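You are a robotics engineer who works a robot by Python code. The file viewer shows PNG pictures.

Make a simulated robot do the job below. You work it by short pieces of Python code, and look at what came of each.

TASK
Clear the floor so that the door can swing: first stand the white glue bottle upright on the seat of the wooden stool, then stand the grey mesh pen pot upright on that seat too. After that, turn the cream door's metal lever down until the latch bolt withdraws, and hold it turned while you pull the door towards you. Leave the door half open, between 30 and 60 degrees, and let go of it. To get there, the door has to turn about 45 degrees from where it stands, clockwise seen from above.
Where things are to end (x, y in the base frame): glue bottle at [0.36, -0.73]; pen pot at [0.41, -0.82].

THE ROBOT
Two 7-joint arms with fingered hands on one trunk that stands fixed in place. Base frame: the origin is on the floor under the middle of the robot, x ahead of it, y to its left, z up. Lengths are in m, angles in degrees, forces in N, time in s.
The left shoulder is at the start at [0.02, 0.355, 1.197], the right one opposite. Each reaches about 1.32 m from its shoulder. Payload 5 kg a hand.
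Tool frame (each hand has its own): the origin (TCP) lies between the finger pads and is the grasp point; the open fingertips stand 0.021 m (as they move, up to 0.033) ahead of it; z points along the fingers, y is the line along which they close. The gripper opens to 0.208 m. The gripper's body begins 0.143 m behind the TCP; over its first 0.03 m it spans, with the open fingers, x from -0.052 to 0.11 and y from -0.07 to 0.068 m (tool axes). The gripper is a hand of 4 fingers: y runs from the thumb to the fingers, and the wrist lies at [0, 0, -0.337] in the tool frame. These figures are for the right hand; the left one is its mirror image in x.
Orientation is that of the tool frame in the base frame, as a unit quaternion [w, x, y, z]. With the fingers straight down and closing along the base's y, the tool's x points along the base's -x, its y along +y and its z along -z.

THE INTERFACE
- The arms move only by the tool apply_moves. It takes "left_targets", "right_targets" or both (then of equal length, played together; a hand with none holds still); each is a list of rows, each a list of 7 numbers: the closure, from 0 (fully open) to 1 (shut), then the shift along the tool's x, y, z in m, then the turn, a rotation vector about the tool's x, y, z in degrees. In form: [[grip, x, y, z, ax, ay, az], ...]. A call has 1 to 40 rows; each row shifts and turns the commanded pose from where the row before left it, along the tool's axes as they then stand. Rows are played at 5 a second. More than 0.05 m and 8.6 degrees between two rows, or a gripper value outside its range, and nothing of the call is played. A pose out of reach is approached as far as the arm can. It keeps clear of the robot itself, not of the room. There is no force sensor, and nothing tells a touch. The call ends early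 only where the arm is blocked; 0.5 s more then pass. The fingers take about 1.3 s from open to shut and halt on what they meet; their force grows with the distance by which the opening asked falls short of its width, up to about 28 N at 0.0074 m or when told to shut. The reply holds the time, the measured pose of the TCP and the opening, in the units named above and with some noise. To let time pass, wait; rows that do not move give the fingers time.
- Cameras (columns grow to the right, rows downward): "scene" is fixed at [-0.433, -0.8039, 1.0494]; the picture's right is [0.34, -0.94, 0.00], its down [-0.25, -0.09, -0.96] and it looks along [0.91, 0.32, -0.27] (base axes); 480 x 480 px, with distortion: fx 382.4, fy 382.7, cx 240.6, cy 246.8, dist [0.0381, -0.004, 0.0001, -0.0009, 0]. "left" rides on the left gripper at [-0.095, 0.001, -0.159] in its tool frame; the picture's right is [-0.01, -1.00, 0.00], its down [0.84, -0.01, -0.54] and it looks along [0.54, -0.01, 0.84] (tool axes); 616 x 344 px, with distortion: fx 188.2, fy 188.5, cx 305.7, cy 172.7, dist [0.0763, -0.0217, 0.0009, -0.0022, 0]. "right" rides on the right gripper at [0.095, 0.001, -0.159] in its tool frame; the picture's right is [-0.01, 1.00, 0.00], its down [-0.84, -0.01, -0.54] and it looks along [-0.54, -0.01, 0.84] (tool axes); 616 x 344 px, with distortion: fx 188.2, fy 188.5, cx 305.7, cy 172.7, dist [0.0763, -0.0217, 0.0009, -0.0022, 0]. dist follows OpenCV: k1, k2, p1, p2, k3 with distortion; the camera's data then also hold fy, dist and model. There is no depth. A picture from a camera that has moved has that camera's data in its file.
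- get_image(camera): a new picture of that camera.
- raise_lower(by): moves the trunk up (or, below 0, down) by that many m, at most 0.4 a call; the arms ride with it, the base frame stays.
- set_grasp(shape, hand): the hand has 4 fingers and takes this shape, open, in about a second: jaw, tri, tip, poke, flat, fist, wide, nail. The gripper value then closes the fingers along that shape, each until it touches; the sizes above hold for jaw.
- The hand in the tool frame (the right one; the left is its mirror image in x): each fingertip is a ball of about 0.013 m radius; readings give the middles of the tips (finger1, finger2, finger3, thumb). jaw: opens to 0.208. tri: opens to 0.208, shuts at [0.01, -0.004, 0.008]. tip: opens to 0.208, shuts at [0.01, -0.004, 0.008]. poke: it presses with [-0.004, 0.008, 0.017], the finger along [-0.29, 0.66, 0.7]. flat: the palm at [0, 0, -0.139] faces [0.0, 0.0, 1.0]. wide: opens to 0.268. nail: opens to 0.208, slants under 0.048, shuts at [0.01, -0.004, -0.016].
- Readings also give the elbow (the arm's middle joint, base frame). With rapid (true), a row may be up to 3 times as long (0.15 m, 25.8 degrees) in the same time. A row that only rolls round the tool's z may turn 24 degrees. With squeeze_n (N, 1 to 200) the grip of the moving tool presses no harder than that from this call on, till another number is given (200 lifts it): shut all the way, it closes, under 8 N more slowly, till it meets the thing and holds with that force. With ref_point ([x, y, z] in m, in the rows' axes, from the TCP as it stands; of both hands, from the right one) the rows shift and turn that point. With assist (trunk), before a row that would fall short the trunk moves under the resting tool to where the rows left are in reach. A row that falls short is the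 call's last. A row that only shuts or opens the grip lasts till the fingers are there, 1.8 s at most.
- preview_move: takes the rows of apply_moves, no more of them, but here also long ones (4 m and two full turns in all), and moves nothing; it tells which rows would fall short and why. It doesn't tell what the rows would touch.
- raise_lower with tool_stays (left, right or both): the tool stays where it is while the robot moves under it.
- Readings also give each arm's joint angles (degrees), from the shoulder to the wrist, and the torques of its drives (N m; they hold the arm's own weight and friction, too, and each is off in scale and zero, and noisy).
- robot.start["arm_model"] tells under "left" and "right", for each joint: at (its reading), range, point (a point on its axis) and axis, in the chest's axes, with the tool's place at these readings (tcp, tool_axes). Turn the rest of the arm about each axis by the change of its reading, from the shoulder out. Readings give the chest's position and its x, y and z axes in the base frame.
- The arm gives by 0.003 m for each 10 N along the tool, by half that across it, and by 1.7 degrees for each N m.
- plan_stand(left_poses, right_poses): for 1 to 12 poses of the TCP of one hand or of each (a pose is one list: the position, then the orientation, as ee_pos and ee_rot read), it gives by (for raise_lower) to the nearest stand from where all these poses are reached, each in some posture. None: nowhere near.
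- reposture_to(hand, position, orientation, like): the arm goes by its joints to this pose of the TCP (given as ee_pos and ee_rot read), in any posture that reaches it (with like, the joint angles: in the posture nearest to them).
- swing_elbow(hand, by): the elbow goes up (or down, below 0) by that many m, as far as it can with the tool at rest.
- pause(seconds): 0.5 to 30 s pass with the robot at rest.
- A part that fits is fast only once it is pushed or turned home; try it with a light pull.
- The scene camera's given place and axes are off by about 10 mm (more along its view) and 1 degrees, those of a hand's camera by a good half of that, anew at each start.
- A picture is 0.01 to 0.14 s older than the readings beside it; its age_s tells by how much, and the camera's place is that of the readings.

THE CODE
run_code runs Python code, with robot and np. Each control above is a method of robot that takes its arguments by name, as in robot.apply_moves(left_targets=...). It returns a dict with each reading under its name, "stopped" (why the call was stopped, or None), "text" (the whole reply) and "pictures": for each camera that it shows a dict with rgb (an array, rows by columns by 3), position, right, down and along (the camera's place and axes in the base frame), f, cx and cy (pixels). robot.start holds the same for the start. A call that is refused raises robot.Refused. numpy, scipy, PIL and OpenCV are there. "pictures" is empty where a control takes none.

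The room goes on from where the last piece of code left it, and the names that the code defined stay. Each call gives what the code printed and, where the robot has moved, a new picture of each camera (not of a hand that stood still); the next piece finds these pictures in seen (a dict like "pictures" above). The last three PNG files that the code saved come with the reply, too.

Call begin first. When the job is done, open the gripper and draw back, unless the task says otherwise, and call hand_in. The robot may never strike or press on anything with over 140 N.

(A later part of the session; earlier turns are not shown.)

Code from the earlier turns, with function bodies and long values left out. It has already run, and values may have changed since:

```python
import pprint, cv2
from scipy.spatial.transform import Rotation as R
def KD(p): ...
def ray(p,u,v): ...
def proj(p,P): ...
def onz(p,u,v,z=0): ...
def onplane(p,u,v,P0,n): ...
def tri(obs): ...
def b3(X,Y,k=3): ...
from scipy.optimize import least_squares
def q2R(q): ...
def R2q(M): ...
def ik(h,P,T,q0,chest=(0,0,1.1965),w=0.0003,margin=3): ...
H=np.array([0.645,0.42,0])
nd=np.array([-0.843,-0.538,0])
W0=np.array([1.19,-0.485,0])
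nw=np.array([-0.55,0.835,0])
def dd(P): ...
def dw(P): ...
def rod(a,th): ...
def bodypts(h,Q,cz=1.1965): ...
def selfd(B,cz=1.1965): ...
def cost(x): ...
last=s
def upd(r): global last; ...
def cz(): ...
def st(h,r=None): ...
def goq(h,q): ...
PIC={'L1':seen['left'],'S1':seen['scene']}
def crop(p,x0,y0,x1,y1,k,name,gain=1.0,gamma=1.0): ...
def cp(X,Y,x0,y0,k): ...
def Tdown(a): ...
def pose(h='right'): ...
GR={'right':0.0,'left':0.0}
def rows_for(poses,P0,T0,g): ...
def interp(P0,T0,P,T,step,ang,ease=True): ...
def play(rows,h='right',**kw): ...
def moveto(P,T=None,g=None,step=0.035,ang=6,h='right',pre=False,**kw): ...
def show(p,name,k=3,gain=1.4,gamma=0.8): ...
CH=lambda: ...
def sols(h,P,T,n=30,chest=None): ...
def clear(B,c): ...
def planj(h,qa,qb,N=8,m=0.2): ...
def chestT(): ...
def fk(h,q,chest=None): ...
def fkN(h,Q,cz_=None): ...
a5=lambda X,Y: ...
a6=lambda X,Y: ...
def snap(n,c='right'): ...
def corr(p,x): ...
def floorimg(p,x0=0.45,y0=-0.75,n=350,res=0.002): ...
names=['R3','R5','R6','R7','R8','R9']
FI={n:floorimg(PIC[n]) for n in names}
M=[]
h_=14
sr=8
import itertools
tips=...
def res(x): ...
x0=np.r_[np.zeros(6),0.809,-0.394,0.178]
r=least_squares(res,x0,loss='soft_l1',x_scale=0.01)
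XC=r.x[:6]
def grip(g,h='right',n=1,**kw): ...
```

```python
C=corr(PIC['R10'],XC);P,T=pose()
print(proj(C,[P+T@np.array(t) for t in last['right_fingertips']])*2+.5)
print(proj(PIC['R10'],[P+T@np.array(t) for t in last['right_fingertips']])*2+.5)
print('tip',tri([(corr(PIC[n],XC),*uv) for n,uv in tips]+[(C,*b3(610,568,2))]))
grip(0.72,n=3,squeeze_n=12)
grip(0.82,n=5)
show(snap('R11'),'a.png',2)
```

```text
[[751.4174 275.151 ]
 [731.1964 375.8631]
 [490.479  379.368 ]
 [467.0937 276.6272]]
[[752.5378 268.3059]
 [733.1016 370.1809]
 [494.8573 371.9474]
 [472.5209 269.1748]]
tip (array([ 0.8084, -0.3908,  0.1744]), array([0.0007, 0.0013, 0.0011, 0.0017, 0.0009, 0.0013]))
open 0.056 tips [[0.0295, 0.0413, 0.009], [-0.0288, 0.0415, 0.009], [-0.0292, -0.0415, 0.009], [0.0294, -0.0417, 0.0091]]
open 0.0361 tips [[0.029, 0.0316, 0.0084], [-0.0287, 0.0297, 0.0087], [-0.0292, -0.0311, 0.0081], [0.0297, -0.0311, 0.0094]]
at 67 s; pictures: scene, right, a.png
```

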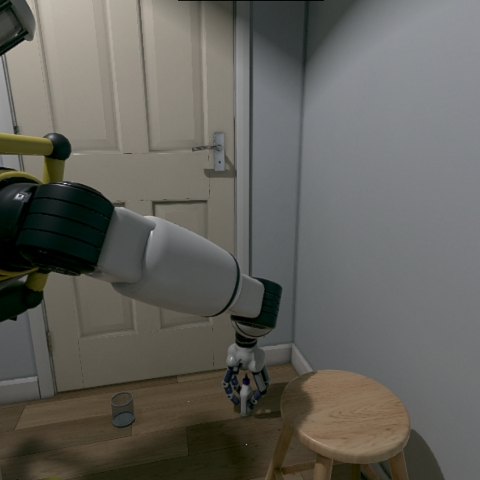

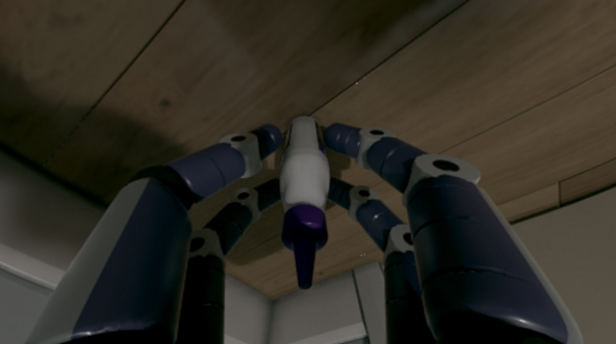

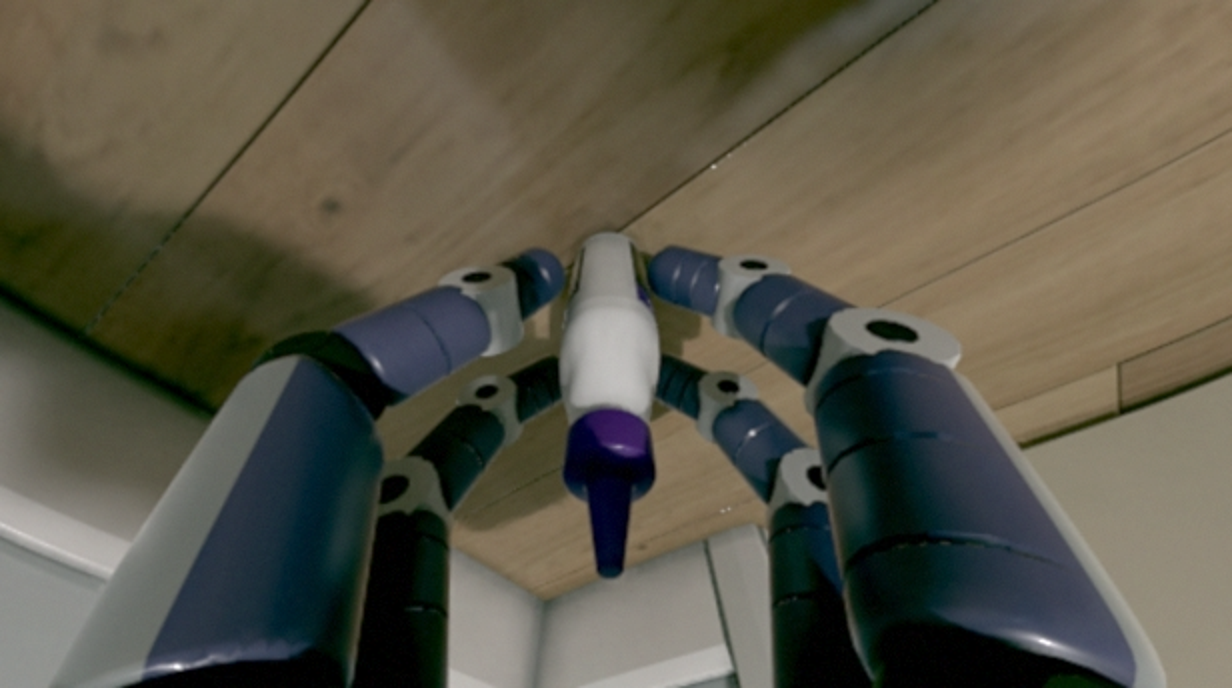

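```python
grip(0.9,n=5);grip(1.0)
Pg,Tg=pose();print(Pg);snap('R12')
moveto(Pg+[0,0,0.05],Tg,step=0.012)
print(last['right_fingertips'])
show(snap('R13'),'a.png',2);show(PIC['R12'],'c.png',2)
crop(snap('S3','scene'),196,310,296,430,8,'b.png',1.5,0.8)
```

```text
open 0.0315 tips [[0.0292, 0.0252, 0.0061], [-0.0286, 0.0254, 0.0068], [-0.0296, -0.0241, 0.0075], [0.0291, -0.024, 0.0066]]
open 0.0315 tips [[0.0292, 0.0252, 0.0061], [-0.0286, 0.0254, 0.0068], [-0.0296, -0.0241, 0.0075], [0.0291, -0.024, 0.0066]]
[ 0.8084 -0.3907  0.07  ]
err [ 0.0002 -0.0001 -0.0004] 0.0
right t 71.1 pos [0.8086, -0.3908, 0.1196] rot [0.0, 0.013, 1.0, -0.002] open 0.0309 q [63.4, 29.9, -88.8, 57.8, 73.4, -63.6, -56.9] elbow [0.4359, -0.5773, 0.6766] cz 0.9168
[[0.0288, 0.0252, 0.0072], [-0.0286, 0.0254, 0.0068], [-0.0296, -0.0241, 0.0075], [0.0291, -0.024, 0.0066]]
at 71 s; pictures: scene, right, a.png, c.png, b.png
```

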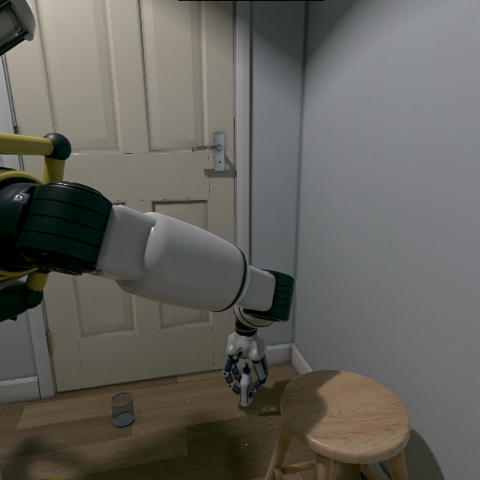

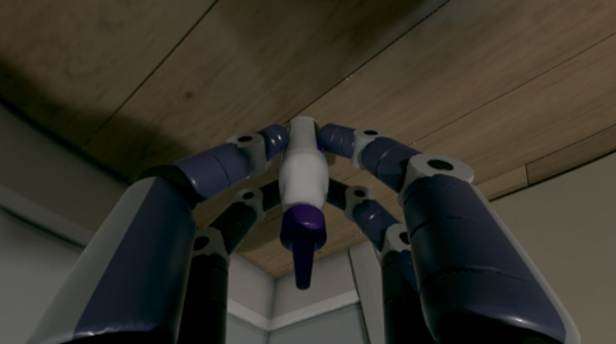

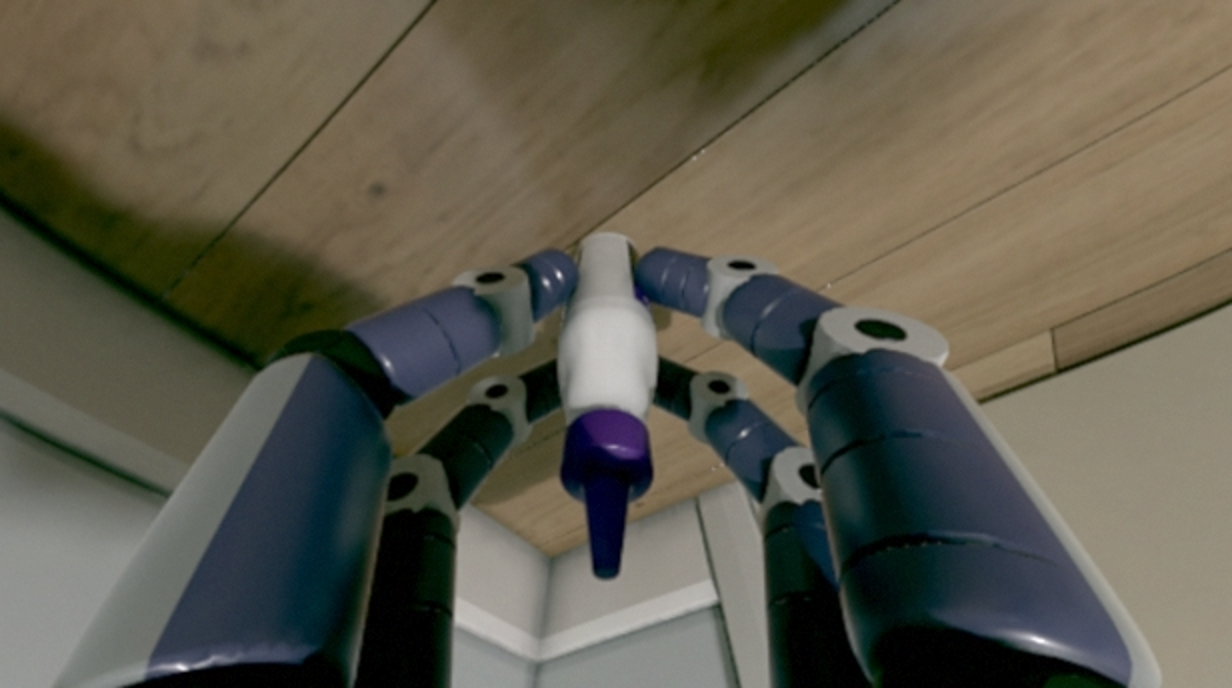

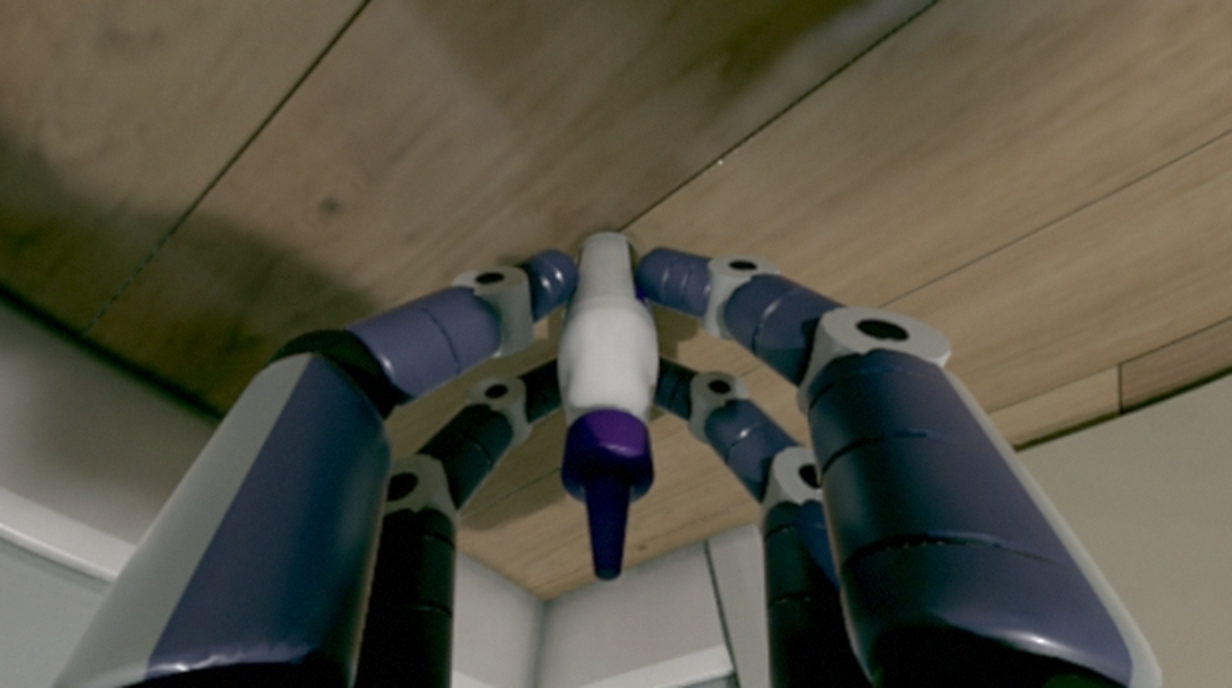

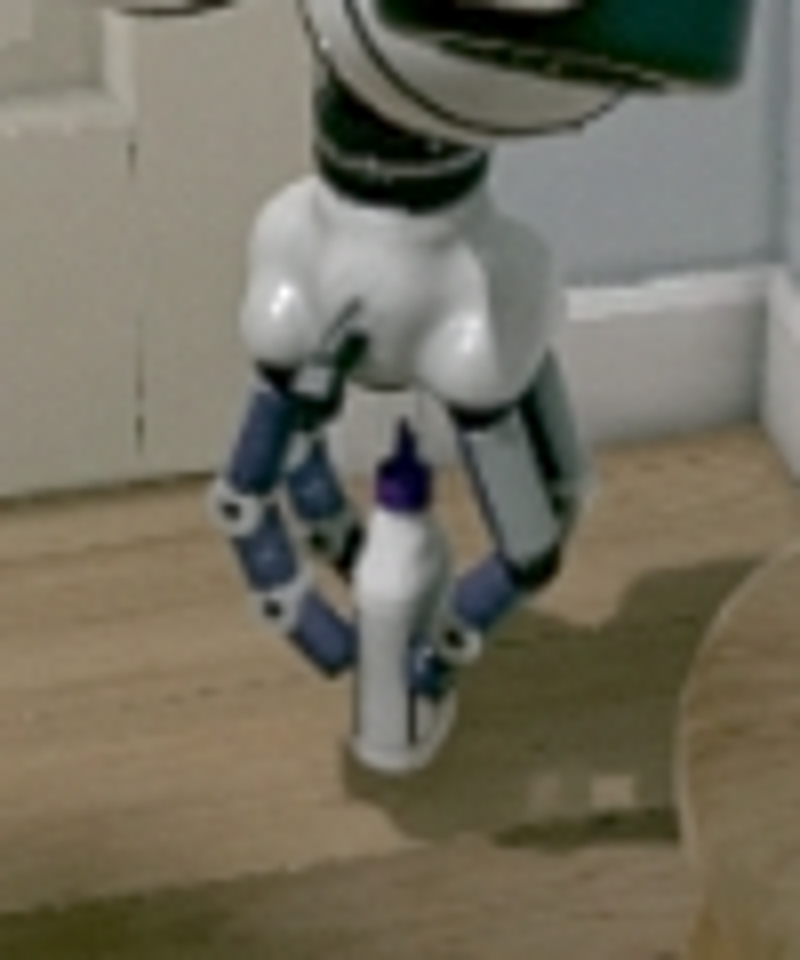

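```python
moveto([0.74,-0.40,0.40],Tdown(88.5),step=0.03)
upd(robot.raise_lower(by=0.26));st('right');st('left')
snap('R14')
print(moveto([0.36,-0.73,0.66],Tdown(88.5),pre=True))
```

```text
err [ 0.0001 -0.0004  0.0022] 0.34
right t 74.1 pos [0.7401, -0.4004, 0.4022] rot [0.002, 0.014, 1.0, 0.002] open 0.0309 q [77.3, 48.6, -85.2, 94.7, 77.6, -82.1, -42.1] elbow [0.3885, -0.7124, 0.8066] cz 0.9161
right t 77.8 pos [0.739, -0.4007, 0.6587] rot [0.001, 0.014, 1.0, 0.002] open 0.0313 q [58.7, 44.0, -64.1, 90.9, 68.1, -92.8, -47.2] elbow [0.362, -0.6848, 0.9847] cz 1.1739
left t 77.8 pos [-0.3195, 0.7535, 0.5753] rot [-0.522, -0.482, 0.594, 0.377] open 0.2079 q [-20.0, 85.0, -69.3, 100.4, -90.9, 80.5, 0.1] elbow [0.0084, 0.861, 1.0976] cz 1.1739
every row is in reach
right fingertips at the last pose, as now bent (base frame): [[0.331, -0.703, 0.654], [0.389, -0.705, 0.654], [0.388, -0.755, 0.654], [0.329, -0.752, 0.654]]
at 78 s; pictures: scene, right, left
```

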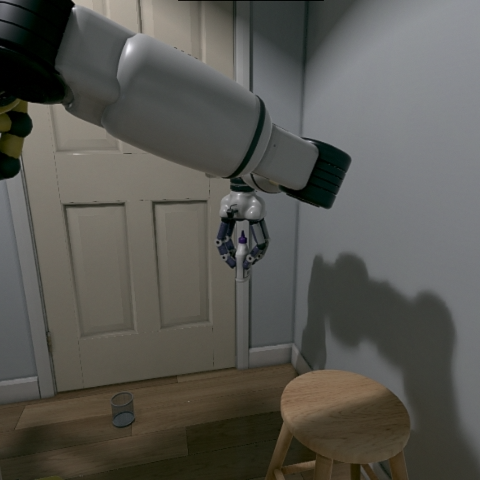

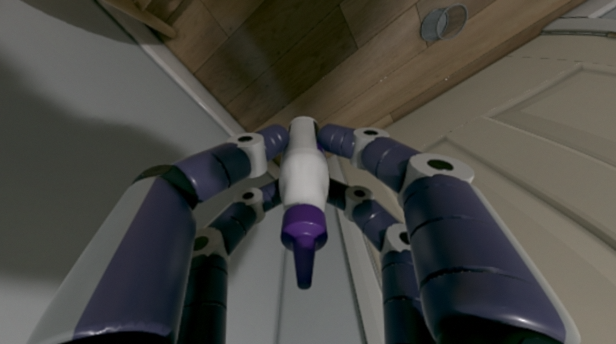

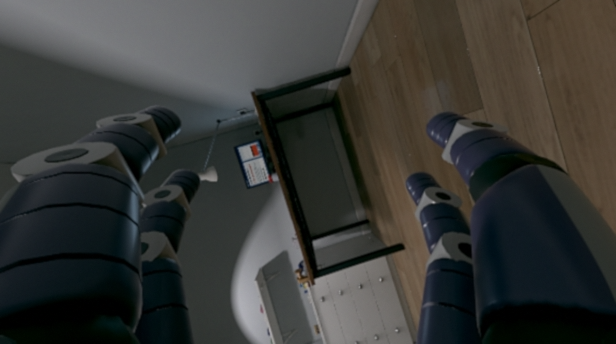

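```python
moveto([0.52,-0.62,0.66],Tdown(88.5),step=0.03);upd(robot.pause(seconds=0.5));snap('R15')
moveto([0.36,-0.73,0.66],Tdown(88.5),step=0.03);upd(robot.pause(seconds=0.5));snap('R16')
moveto([0.36,-0.73,0.57],Tdown(88.5),step=0.02);upd(robot.pause(seconds=0.5));snap('R17')
for n,f in [('R15','a'),('R16','b'),('R17','c')]: show(PIC[n],f+'.png',2,1.2,0.9)
```

```text
err [-0.0008  0.0003  0.0044] 0.26
right t 81.0 pos [0.5192, -0.6197, 0.6644] rot [0.002, 0.013, 1.0, 0.001] open 0.0312 q [43.3, 79.8, -59.5, 115.1, 76.4, -78.8, -54.1] elbow [0.1182, -0.8521, 1.0989] cz 1.1741
err [-0.0006 -0.0024 -0.0022] 0.12
right t 83.9 pos [0.3594, -0.7324, 0.6578] rot [0.0, 0.013, 1.0, 0.001] open 0.0308 q [34.4, 103.3, -67.0, 122.4, 82.1, -57.1, -64.5] elbow [-0.0163, -0.8594, 1.2494] cz 1.174
err [-0.0001  0.0022 -0.0018] 0.26
right t 86.5 pos [0.3599, -0.7278, 0.5682] rot [0.0, 0.012, 1.0, -0.002] open 0.0308 q [30.1, 96.5, -70.1, 117.9, 74.3, -52.5, -60.6] elbow [0.0174, -0.8676, 1.2008] cz 1.1741
at 87 s; pictures: scene, right, a.png, b.png, c.png
```

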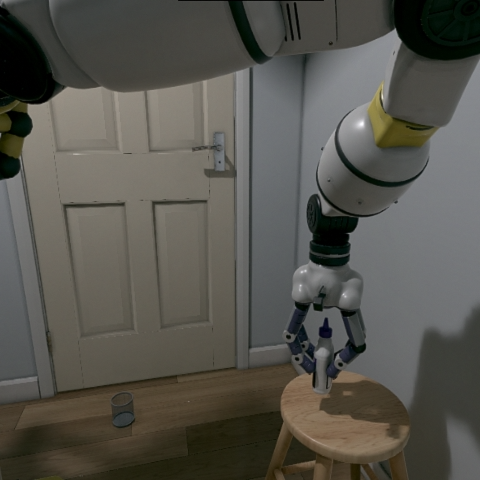

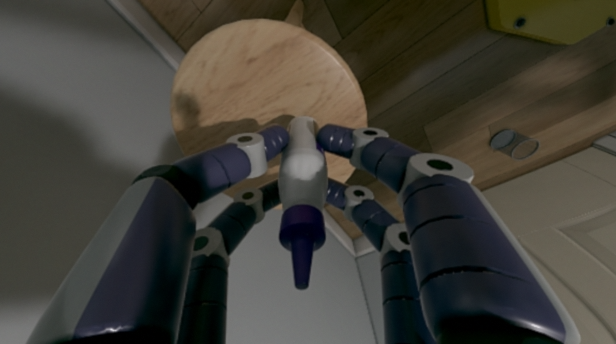

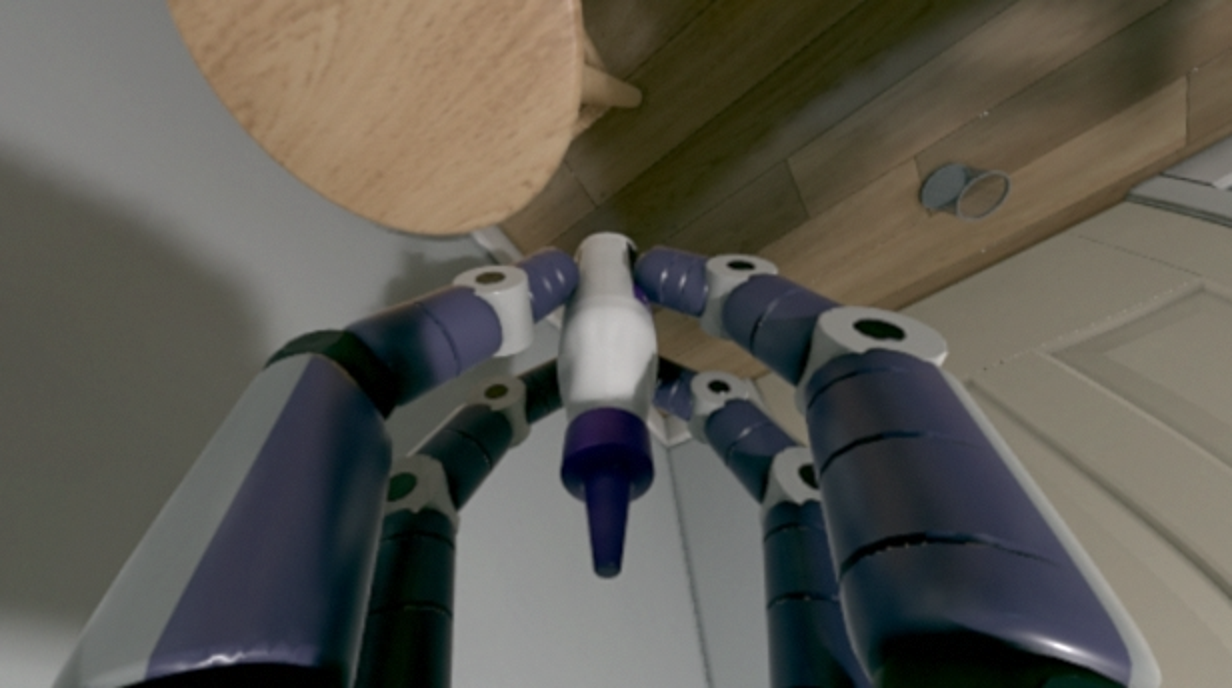

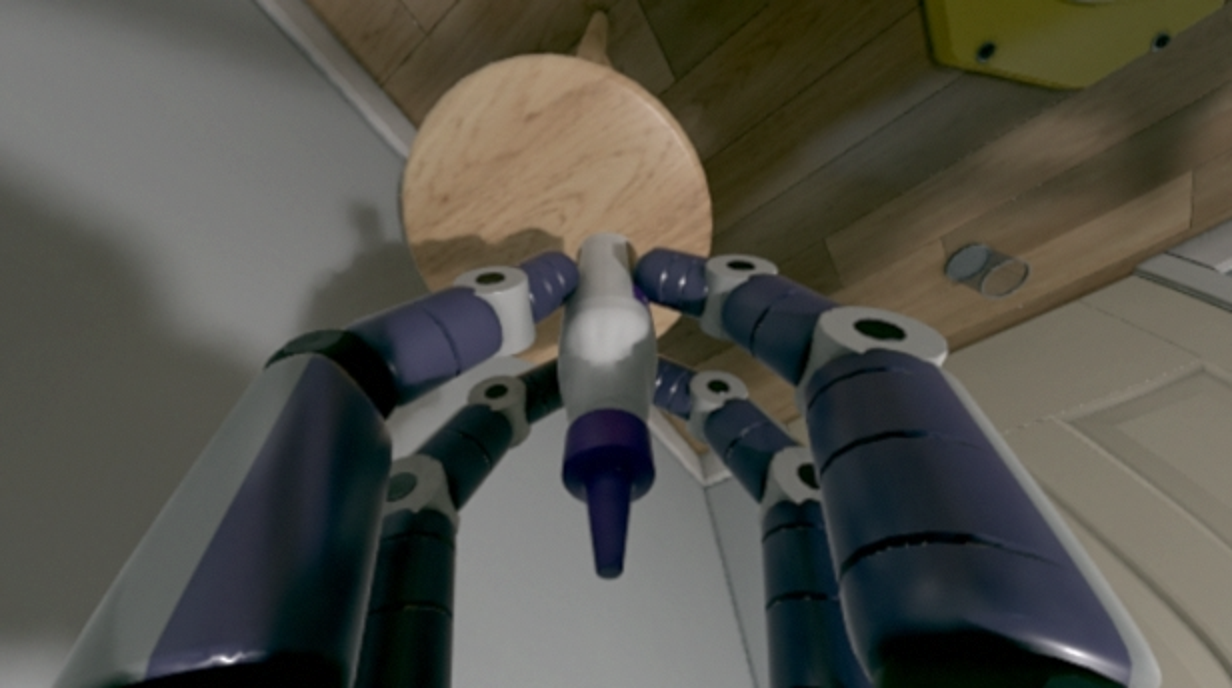

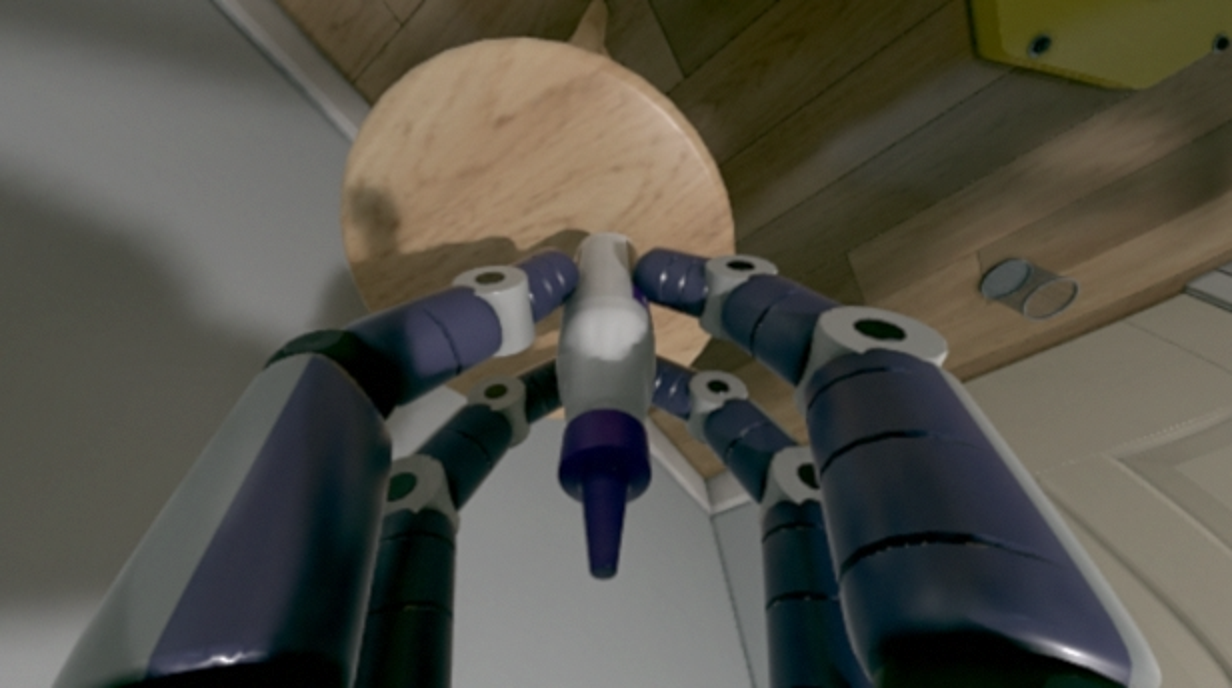

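```python
def planeimg(p,z,x0,y0,n,res):
    X,Y=np.meshgrid(x0+res*np.arange(n),y0+res*np.arange(n))
    P=np.stack([X.ravel(),Y.ravel(),z+0*X.ravel()],1);uv=proj(p,P).astype(np.float32)
    g=p['rgb'][...,2].astype(np.float32)+p['rgb'][...,1]
    im=np.log(cv2.remap(g,uv[:,0].reshape(n,n),uv[:,1].reshape(n,n),cv2.INTER_CUBIC).clip(3,600))
    ok=(uv[:,1]>3)&(uv[:,1]<112)&(np.hypot(P[:,0]-.355,P[:,1]+.78)<0.125)
    return (cv2.GaussianBlur(im,(0,0),1)-cv2.GaussianBlur(im,(0,0),4)).clip(-.06,.06),ok.reshape(n,n)
for a,b in [('R15','R16'),('R15','R17'),('R16','R17')]:
    out=[]
    for z in np.arange(0.43,0.476,0.002):
        A,ma=planeimg(corr(PIC[a],XC),z,0.2,-0.94,160,.002);B_,mb=planeimg(corr(PIC[b],XC),z,0.2,-0.94,160,.002);m=ma&mb
        out.append((round(z,3),round(float(np.corrcoef(A[m],B_[m])[0,1]),2)))
    print(a,b,m.sum(),sorted(out,key=lambda x:-x[1])[:5])
E={'R15':[(168,0),(210,85),(290,170),(430,234),(520,210),(572,135),(583,50)],'R16':[(402,205),(430,115),(540,54),(650,93),(712,215),(420,275),(660,335)],'R17':[(342,205),(380,100),(510,38),(660,92),(734,225),(360,290),(690,365)]}
def f(x): return [np.linalg.norm(onz(corr(PIC[n],XC),*b3(X,Y,2),x[2])[:2]-x[:2])-x[3] for n in E for X,Y in E[n]]
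r=least_squares(f,[.355,-.78,.45,.15]);print(r.x,np.abs(r.fun).max())
crop(snap('S4','scene'),270,300,420,470,6,'b.png',1.2,0.9)
```

```text
numpy/lib/_function_base_impl.py:3065: RuntimeWarning: invalid value encountered in divide
  c /= stddev[:, None]
numpy/lib/_function_base_impl.py:3066: RuntimeWarning: invalid value encountered in divide
  c /= stddev[None, :]
numpy/lib/_function_base_impl.py:571: RuntimeWarning: Mean of empty slice.
  avg = a.mean(axis, **keepdims_kw)
numpy/_core/_methods.py:136: RuntimeWarning: invalid value encountered in divide
  ret = um.true_divide(
numpy/lib/_function_base_impl.py:3057: RuntimeWarning: Degrees of freedom <= 0 for slice
  c = cov(x, y, rowvar, dtype=dtype)
numpy/lib/_function_base_impl.py:2914: RuntimeWarning: divide by zero encountered in divide
  c *= np.true_divide(1, fact)
numpy/lib/_function_base_impl.py:2914: RuntimeWarning: invalid value encountered in multiply
  c *= np.true_divide(1, fact)
R15 R16 0 [(np.float64(0.43), nan), (np.float64(0.432), nan), (np.float64(0.434), nan), (np.float64(0.436), nan), (np.float64(0.438), nan)]
R15 R17 0 [(np.float64(0.43), nan), (np.float64(0.432), nan), (np.float64(0.434), nan), (np.float64(0.436), nan), (np.float64(0.438), nan)]
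R16 R17 4458 [(np.float64(0.458), 0.58), (np.float64(0.46), 0.58), (np.float64(0.462), 0.58), (np.float64(0.454), 0.57), (np.float64(0.456), 0.57)]
[ 0.3833 -0.776   0.4438  0.1462] 0.0026342301332759332
at 87 s; pictures: b.png
```

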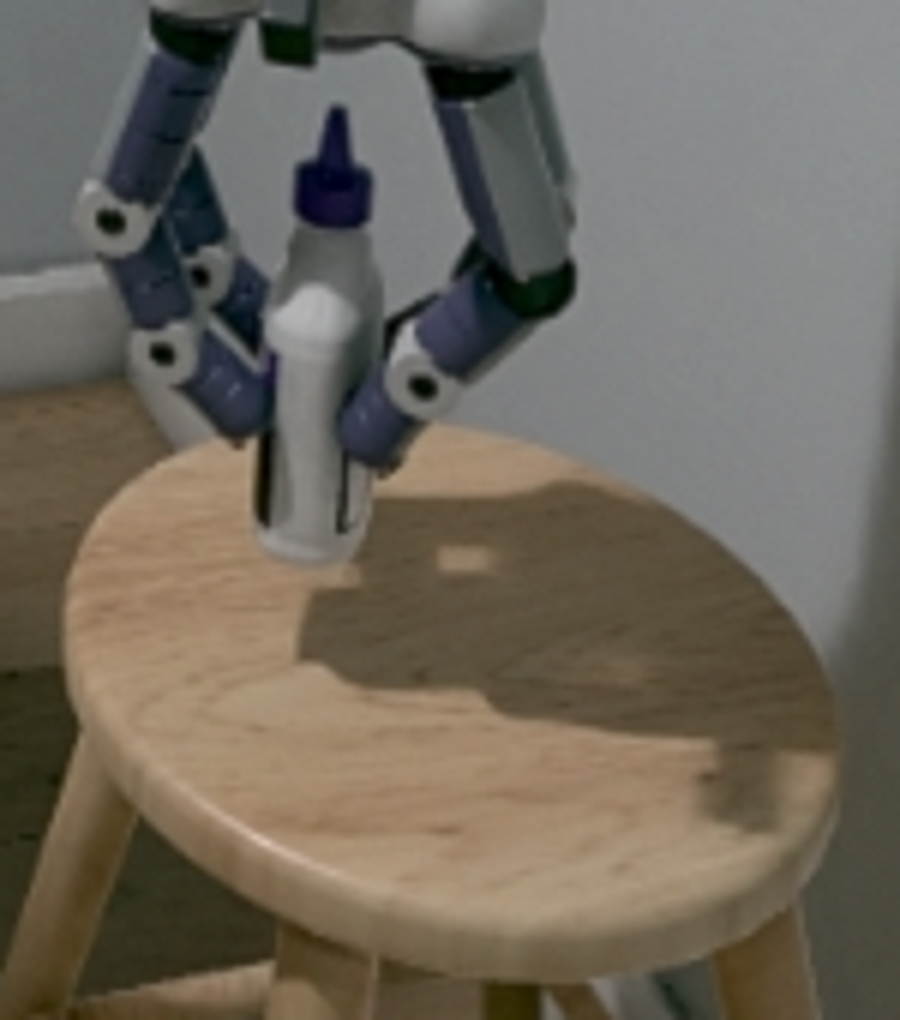

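```python
import warnings;warnings.filterwarnings('ignore')
moveto([0.37,-0.78,0.57],Tdown(88.5),step=0.02);upd(robot.pause(seconds=0.7));snap('R18')
moveto([0.37,-0.67,0.57],Tdown(88.5),step=0.02);upd(robot.pause(seconds=0.7));snap('R19')
moveto([0.359,-0.728,0.545],Tdown(88.5),step=0.02);upd(robot.pause(seconds=0.7));snap('R20')
for a,b in [('R18','R19'),('R18','R20'),('R19','R20'),('R17','R18'),('R17','R19')]:
    out=[]
    for z in np.arange(0.43,0.476,0.001):
        A,ma=planeimg(corr(PIC[a],XC),z,0.2,-0.94,160,.002);B_,mb=planeimg(corr(PIC[b],XC),z,0.2,-0.94,160,.002);m=ma&mb
        out.append((float(round(z,3)),round(float(np.corrcoef(A[m],B_[m])[0,1]),3)))
    print(a,b,m.sum(),sorted(out,key=lambda x:-x[1])[:3])
```

```text
err [0.0019 0.0001 0.0017] 0.26
right t 88.6 pos [0.3719, -0.7799, 0.5717] rot [0.0, 0.012, 1.0, -0.002] open 0.0306 q [30.0, 97.3, -69.4, 111.9, 80.0, -51.4, -69.0] elbow [0.0158, -0.8659, 1.206] cz 1.174
err [ 0.     -0.0014  0.0002] 0.65
right t 91.5 pos [0.37, -0.6714, 0.5702] rot [-0.002, 0.018, 1.0, 0.002] open 0.0306 q [29.3, 93.3, -67.4, 121.7, 70.8, -56.5, -53.2] elbow [0.0336, -0.8634, 1.1782] cz 1.1741
err [0.0008 0.0005 0.0024] 0.36
right t 93.9 pos [0.3598, -0.7275, 0.5474] rot [0.001, 0.013, 1.0, -0.003] open 0.0306 q [27.1, 95.1, -69.1, 116.5, 72.7, -50.9, -59.8] elbow [0.0261, -0.8653, 1.1917] cz 1.1741
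R18 R19 4792 [(0.442, 0.782), (0.441, 0.78), (0.443, 0.78)]
R18 R20 3998 [(0.443, 0.733), (0.444, 0.732), (0.442, 0.729)]
R19 R20 4066 [(0.443, 0.755), (0.444, 0.751), (0.442, 0.748)]
R17 R18 4329 [(0.437, 0.758), (0.438, 0.756), (0.439, 0.756)]
R17 R19 4397 [(0.434, 0.706), (0.433, 0.705), (0.432, 0.7)]
at 95 s; pictures: scene, right
```

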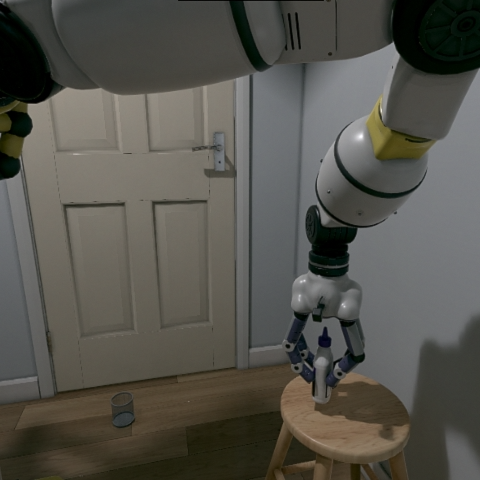

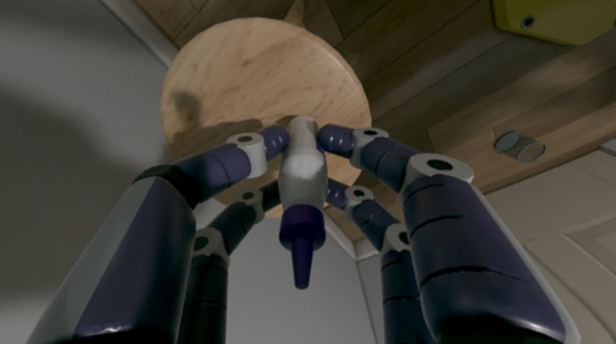

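```python
def shift(ref,img,box,sr=8):
    x0,y0,x1,y1=box;g=lambda p:cv2.cvtColor(p['rgb'],cv2.COLOR_RGB2GRAY).astype(np.float32)
    m=cv2.matchTemplate(g(img)[y0-sr:y1+sr,x0-sr:x1+sr],g(ref)[y0:y1,x0:x1],cv2.TM_CCOEFF_NORMED);k,l=np.unravel_index(m.argmax(),m.shape)
    if k in(0,2*sr) or l in(0,2*sr): return np.array([l-sr,k-sr],float)
    dk=.5*(m[k-1,l]-m[k+1,l])/(m[k-1,l]-2*m[k,l]+m[k+1,l]);dl=.5*(m[k,l-1]-m[k,l+1])/(m[k,l-1]-2*m[k,l]+m[k,l+1])
    return np.array([l-sr+dl,k-sr+dk])
def step(d,h='right',n=1):
    P,T=pose(h);return play([[GR[h]]+[float(x) for x in T.T@np.array(d)/n]+[0,0,0]]*n,h)
moveto([0.359,-0.728,0.529],Tdown(88.5),step=0.008)
ref=snap('ref');sref=snap('sref','scene')
for i in range(7):
    step([0,0,-0.002]);upd(robot.pause(seconds=0.5))
    a=shift(ref,snap('x'),(288,268,316,298));b=shift(sref,snap('sx','scene'),(315,330,333,356));c=shift(sref,PIC['sx'],(300,280,355,310))
    print(last['right_ee_pos'],a.round(2),b.round(2),c.round(2),last['right_joint torques'],last['right_fingertips'][0])
    if abs(a[1])>1.2: break
crop(PIC['sx'],270,300,420,470,6,'b.png',1.2,0.9)
```

```text
err [-0.0023  0.0001 -0.0021] 0.2
right t 96.1 pos [0.3567, -0.7279, 0.5269] rot [-0.001, 0.012, 1.0, 0.001] open 0.0306 q [26.3, 93.6, -69.6, 114.9, 72.1, -49.8, -60.0] elbow [0.0339, -0.8686, 1.1787] cz 1.174
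[0.3587, -0.7276, 0.5254] [-1.55 -0.36] [0.16 1.04] [-0.11  1.05] [18.05, 50.38, 22.19, 4.21, 0.01, 0.05, 0.1] [0.0283, 0.0236, 0.0065]
[0.3586, -0.7285, 0.5236] [-1.47 -0.47] [0.12 1.93] [-0.14  1.96] [18.49, 50.97, 22.47, 4.18, 0.02, 0.16, 0.05] [0.0283, 0.0236, 0.0065]
[0.3576, -0.7274, 0.5223] [0.15 0.13] [-0.16  2.64] [-0.17  2.8 ] [18.23, 51.04, 22.05, 4.0, -0.13, -0.08, 0.02] [0.0283, 0.0236, 0.0065]
[0.3579, -0.7259, 0.521] [0.22 0.15] [-0.14  3.  ] [-0.19  3.19] [17.54, 50.82, 22.2, 4.38, 0.09, -0.06, 0.12] [0.0283, 0.0236, 0.0065]
[0.3574, -0.7272, 0.5177] [1.79 0.93] [-0.58  3.63] [-0.25  3.93] [16.84, 49.62, 20.81, 4.0, -0.34, -0.2, 0.0] [0.0283, 0.0236, 0.0065]
[0.3575, -0.727, 0.5176] [2.4  1.19] [-0.8   3.59] [-0.37  3.95] [16.34, 49.28, 20.2, 3.57, -0.18, -0.19, 0.08] [0.0292, 0.0245, 0.0058]
[0.3576, -0.727, 0.5172] [2.6  1.86] [-0.85  3.61] [-0.43  4.08] [15.7, 46.85, 19.28, 1.97, -0.32, 0.3, 0.1] [0.0292, 0.0241, 0.0061]
at 104 s; pictures: scene, right, b.png
```

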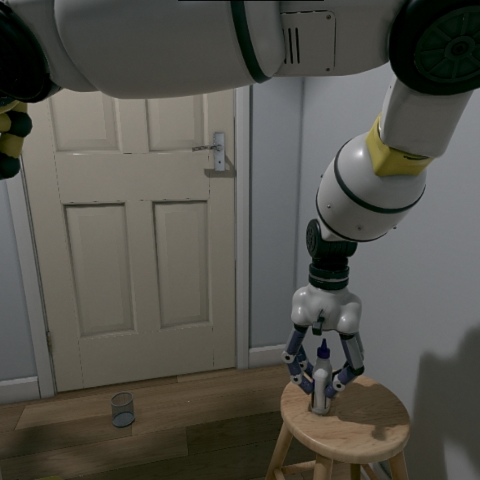

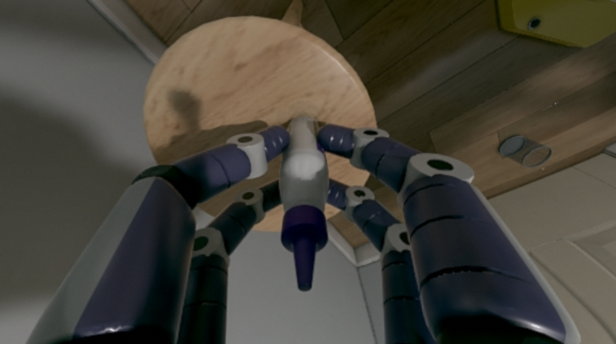

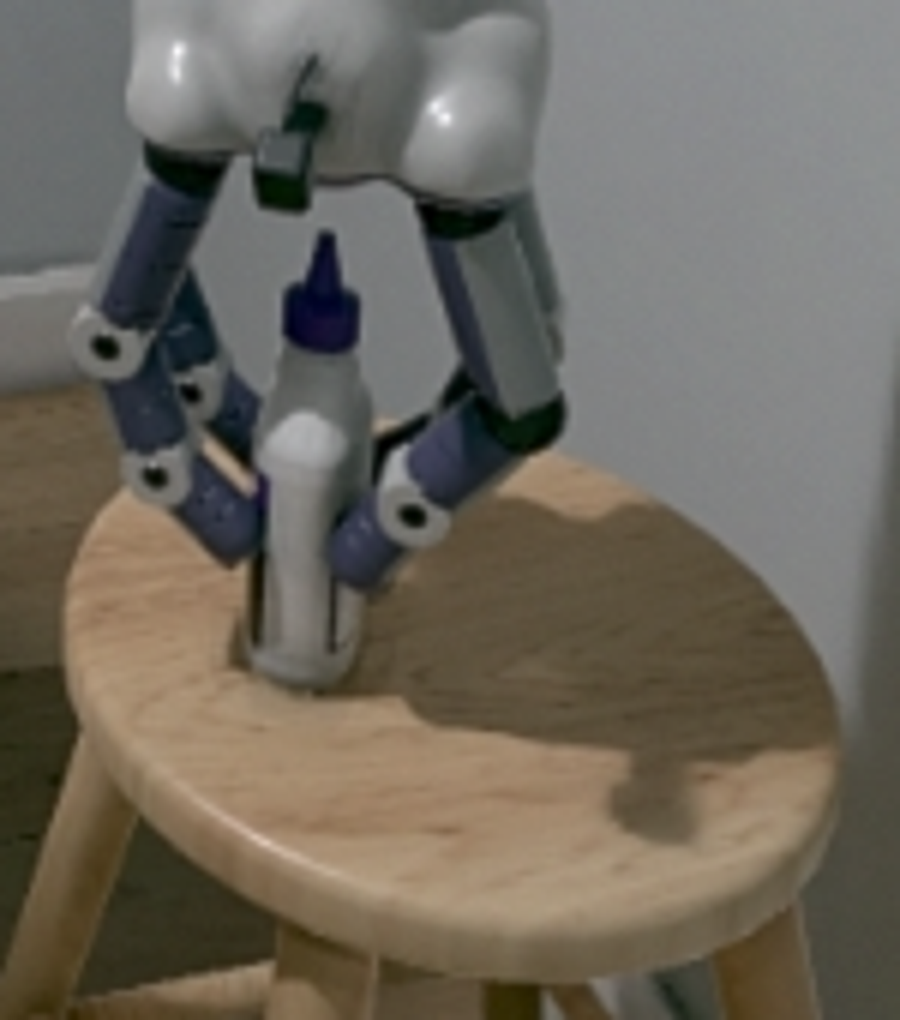

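```python
step([0,0,0.003]);print(last['right_joint torques'],last['right_ee_pos'])
GR['right']=0.9
grip(0.78,n=6);grip(0.5,n=4)
show(snap('x'),'a.png',2,1.2,0.9)
P,T=pose();moveto(P+[0,0,0.19],T,step=0.025)
upd(robot.pause(seconds=0.5));snap('R21')
crop(snap('S5','scene'),270,300,420,470,6,'b.png',1.2,0.9)
```

```text
[16.93, 48.32, 21.35, 3.7, -0.29, 0.0, 0.06] [0.3575, -0.7271, 0.5176]
open 0.0466 tips [[0.0286, 0.0347, 0.008], [-0.0286, 0.0359, 0.0082], [-0.0283, -0.0349, 0.0078], [0.0306, -0.0346, 0.0085]]
open 0.1031 tips [[0.0296, 0.0643, 0.0084], [-0.029, 0.0636, 0.0077], [-0.0295, -0.0641, 0.0088], [0.0293, -0.0644, 0.0078]]
err [0.0016 0.002  0.0014] 0.38
right t 111.2 pos [0.3592, -0.7248, 0.7083] rot [0.002, 0.013, 1.0, 0.003] open 0.1029 q [37.4, 106.2, -64.9, 125.0, 85.8, -60.8, -65.5] elbow [-0.0345, -0.8516, 1.2771] cz 1.179
at 112 s; pictures: scene, right, a.png, b.png
```

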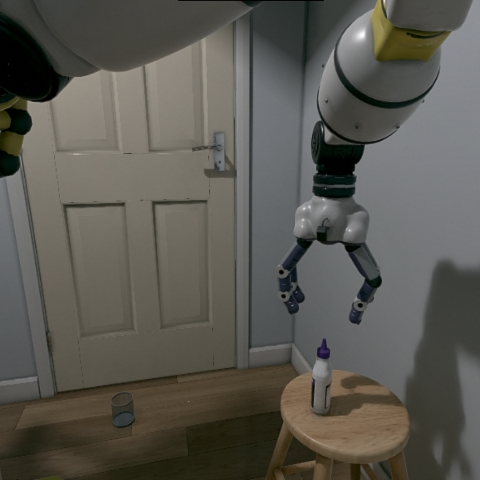

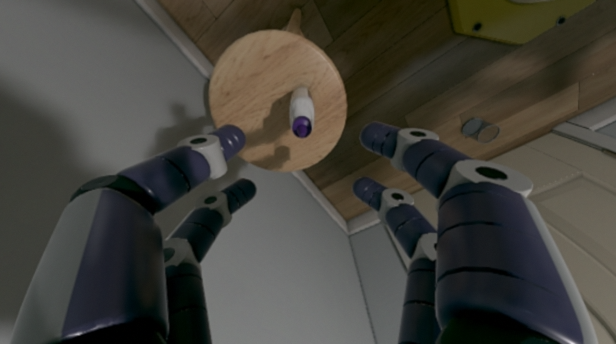

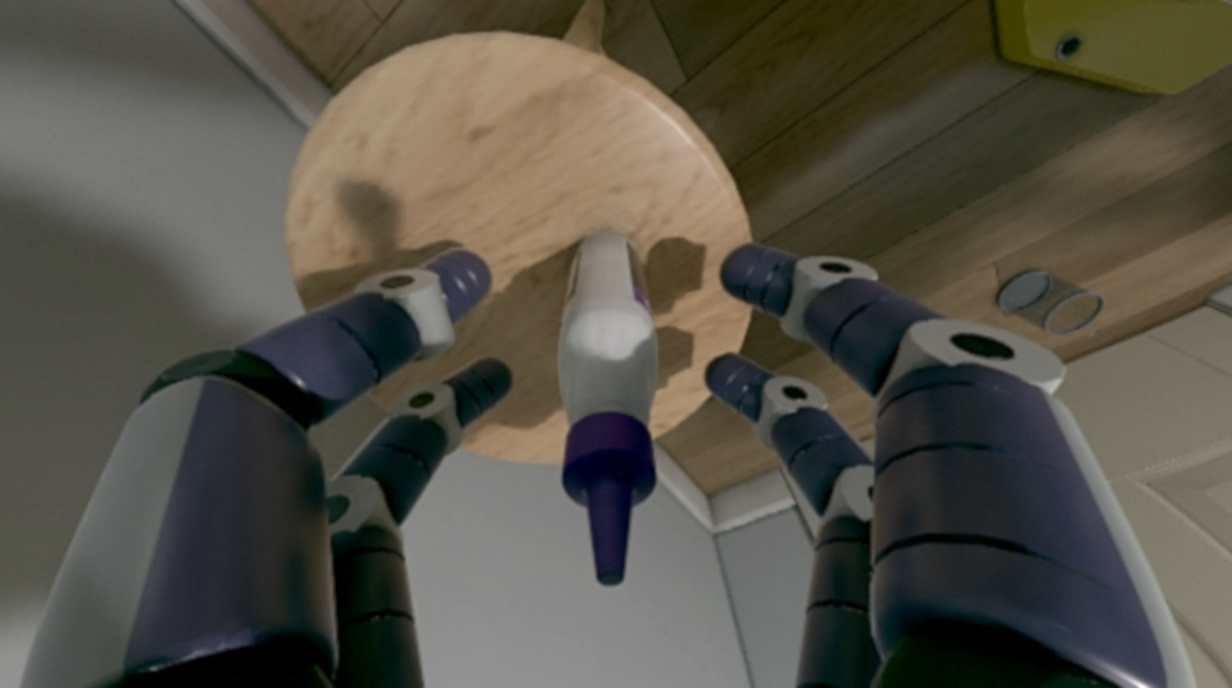

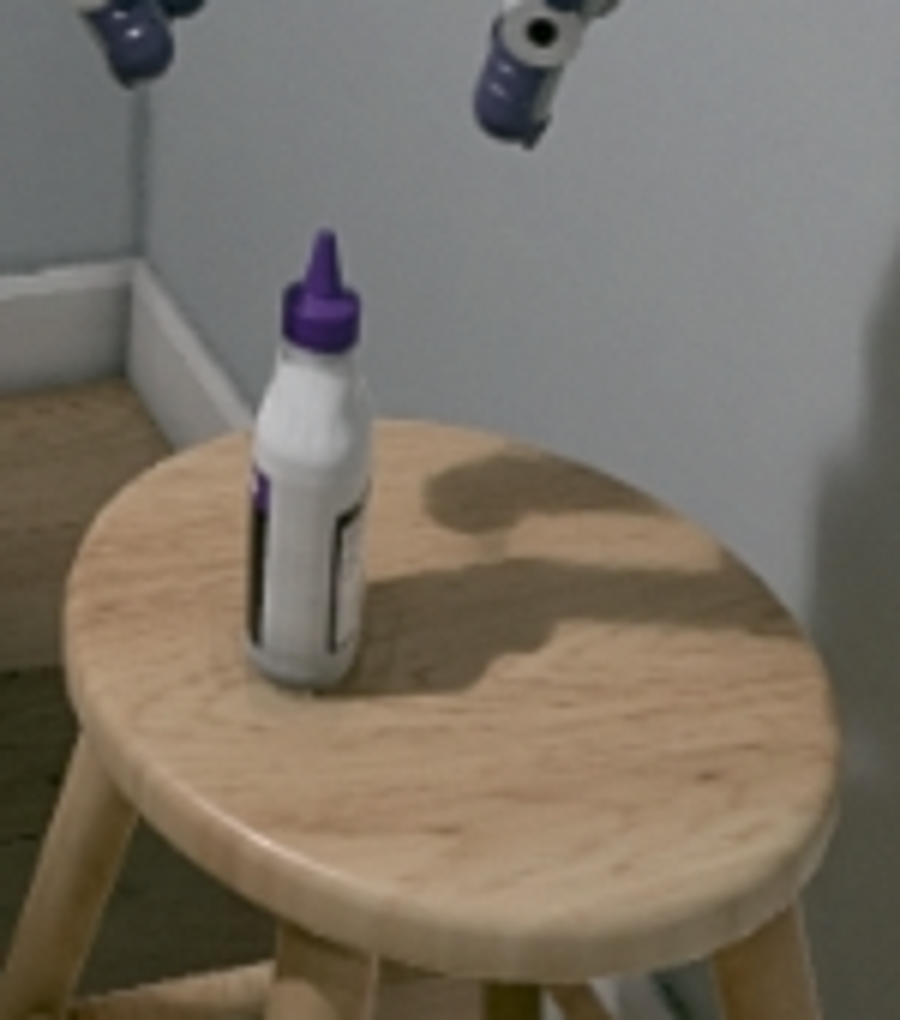

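```python
moveto([0.55,-0.50,0.72],Tdown(95),step=0.04)
moveto([0.58,-0.02,0.60],Tdown(122),step=0.04)
upd(robot.raise_lower(by=-0.27));st('right');st('left')
upd(robot.pause(seconds=0.5));show(snap('P1'),'a.png',2,1.3,0.8)
print(moveto([0.61,0.05,0.06],Tdown(122),pre=True))
```

```text
err [-0.0016 -0.0025 -0.0007] 0.45
right t 114.2 pos [0.5484, -0.5025, 0.7193] rot [-0.003, -0.046, 0.999, -0.001] open 0.103 q [48.3, 67.9, -55.7, 118.9, 74.8, -92.7, -49.1] elbow [0.197, -0.8144, 1.046] cz 1.1771
err [ 0.0012  0.0005 -0.0003] 0.52
right t 117.9 pos [0.5812, -0.0195, 0.5997] rot [0.004, -0.275, 0.962, -0.002] open 0.103 q [54.0, 16.3, -74.8, 98.9, 55.7, -98.0, -46.5] elbow [0.4286, -0.4651, 0.8917] cz 1.1781
right t 121.7 pos [0.5826, -0.0203, 0.3297] rot [0.004, -0.275, 0.962, 0.001] open 0.103 q [56.2, 16.5, -72.7, 101.7, 53.6, -100.3, -46.0] elbow [0.4389, -0.4673, 0.6072] cz 0.9103
left t 121.7 pos [-0.3191, 0.755, 0.3039] rot [-0.524, -0.482, 0.591, 0.378] open 0.2079 q [-20.0, 84.2, -66.0, 99.5, -91.6, 79.3, -0.2] elbow [0.0208, 0.8582, 0.8262] cz 0.9103
every row is in reach
right fingertips at the last pose, as now bent (base frame): [[0.551, 0.089, 0.052], [0.601, 0.119, 0.052], [0.669, 0.01, 0.051], [0.618, -0.021, 0.052]]
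at 122 s; pictures: scene, right, left, a.png
```

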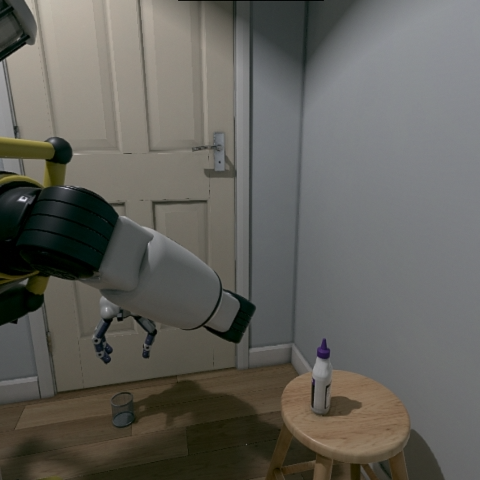

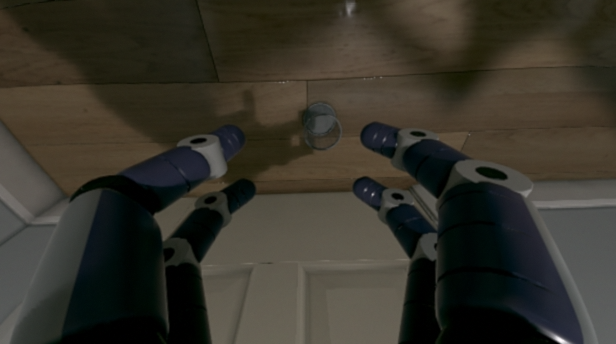

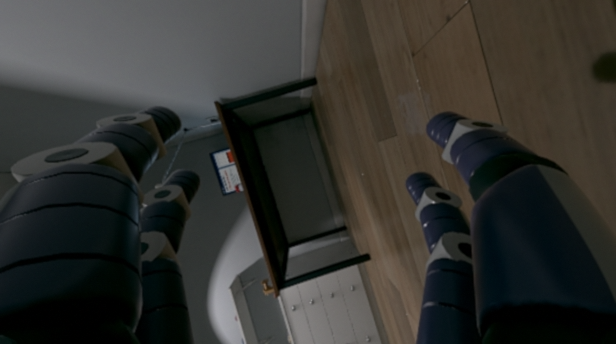

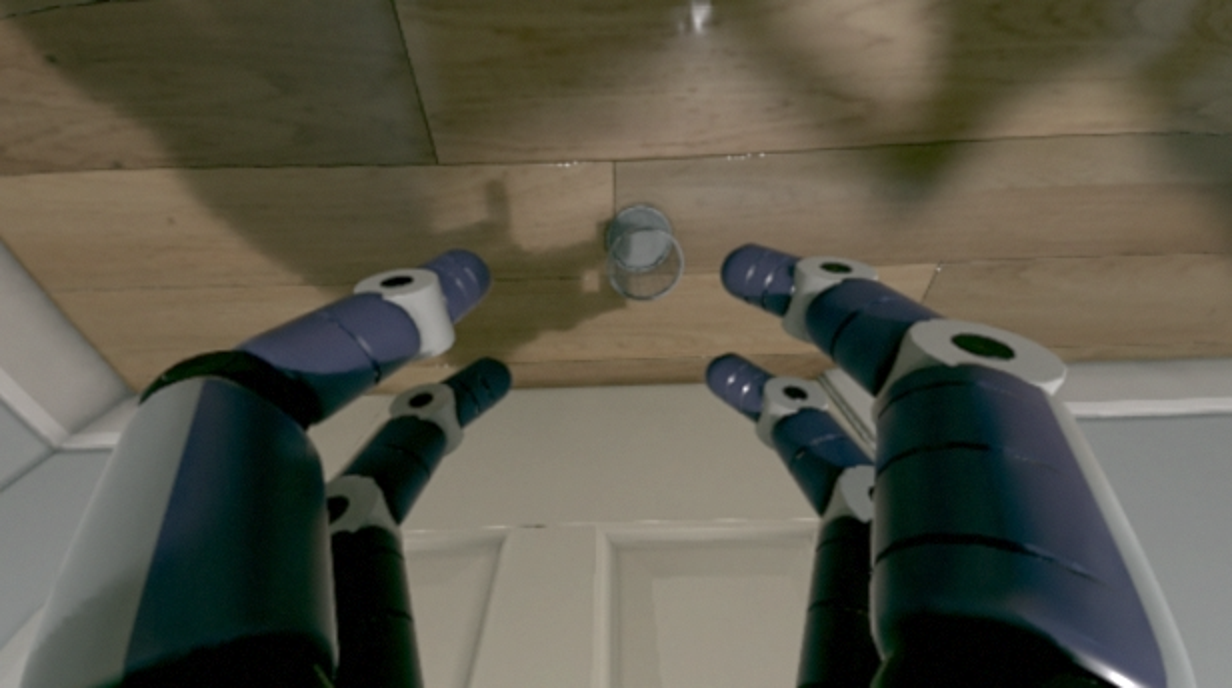

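```python
C=corr(PIC['P1'],XC);pb=onz(C,*b3(640,236,2),0.003);print(pb)
grip(0.3)
moveto([pb[0],pb[1],0.16],Tdown(122),step=0.03);upd(robot.pause(seconds=0.7));snap('P2')
crop(PIC['P2'],238,50,378,190,7,'a.png',1.6,0.8)
crop(PIC['P1'],290,90,350,160,12,'b.png',1.6,0.8)
```

```text
[0.6057 0.0446 0.003 ]
open 0.1378 tips [[0.029, 0.0845, 0.0078], [-0.0298, 0.0855, 0.0077], [-0.0282, -0.0851, 0.0088], [0.0296, -0.0854, 0.0083]]
err [-0.0004 -0.0005  0.0021] 0.42
right t 129.7 pos [0.6053, 0.0441, 0.1621] rot [-0.003, -0.275, 0.962, -0.002] open 0.1379 q [51.0, 6.8, -78.5, 78.8, 46.2, -86.3, -52.9] elbow [0.4134, -0.3784, 0.5594] cz 0.9102
at 130 s; pictures: scene, right, a.png, b.png
```

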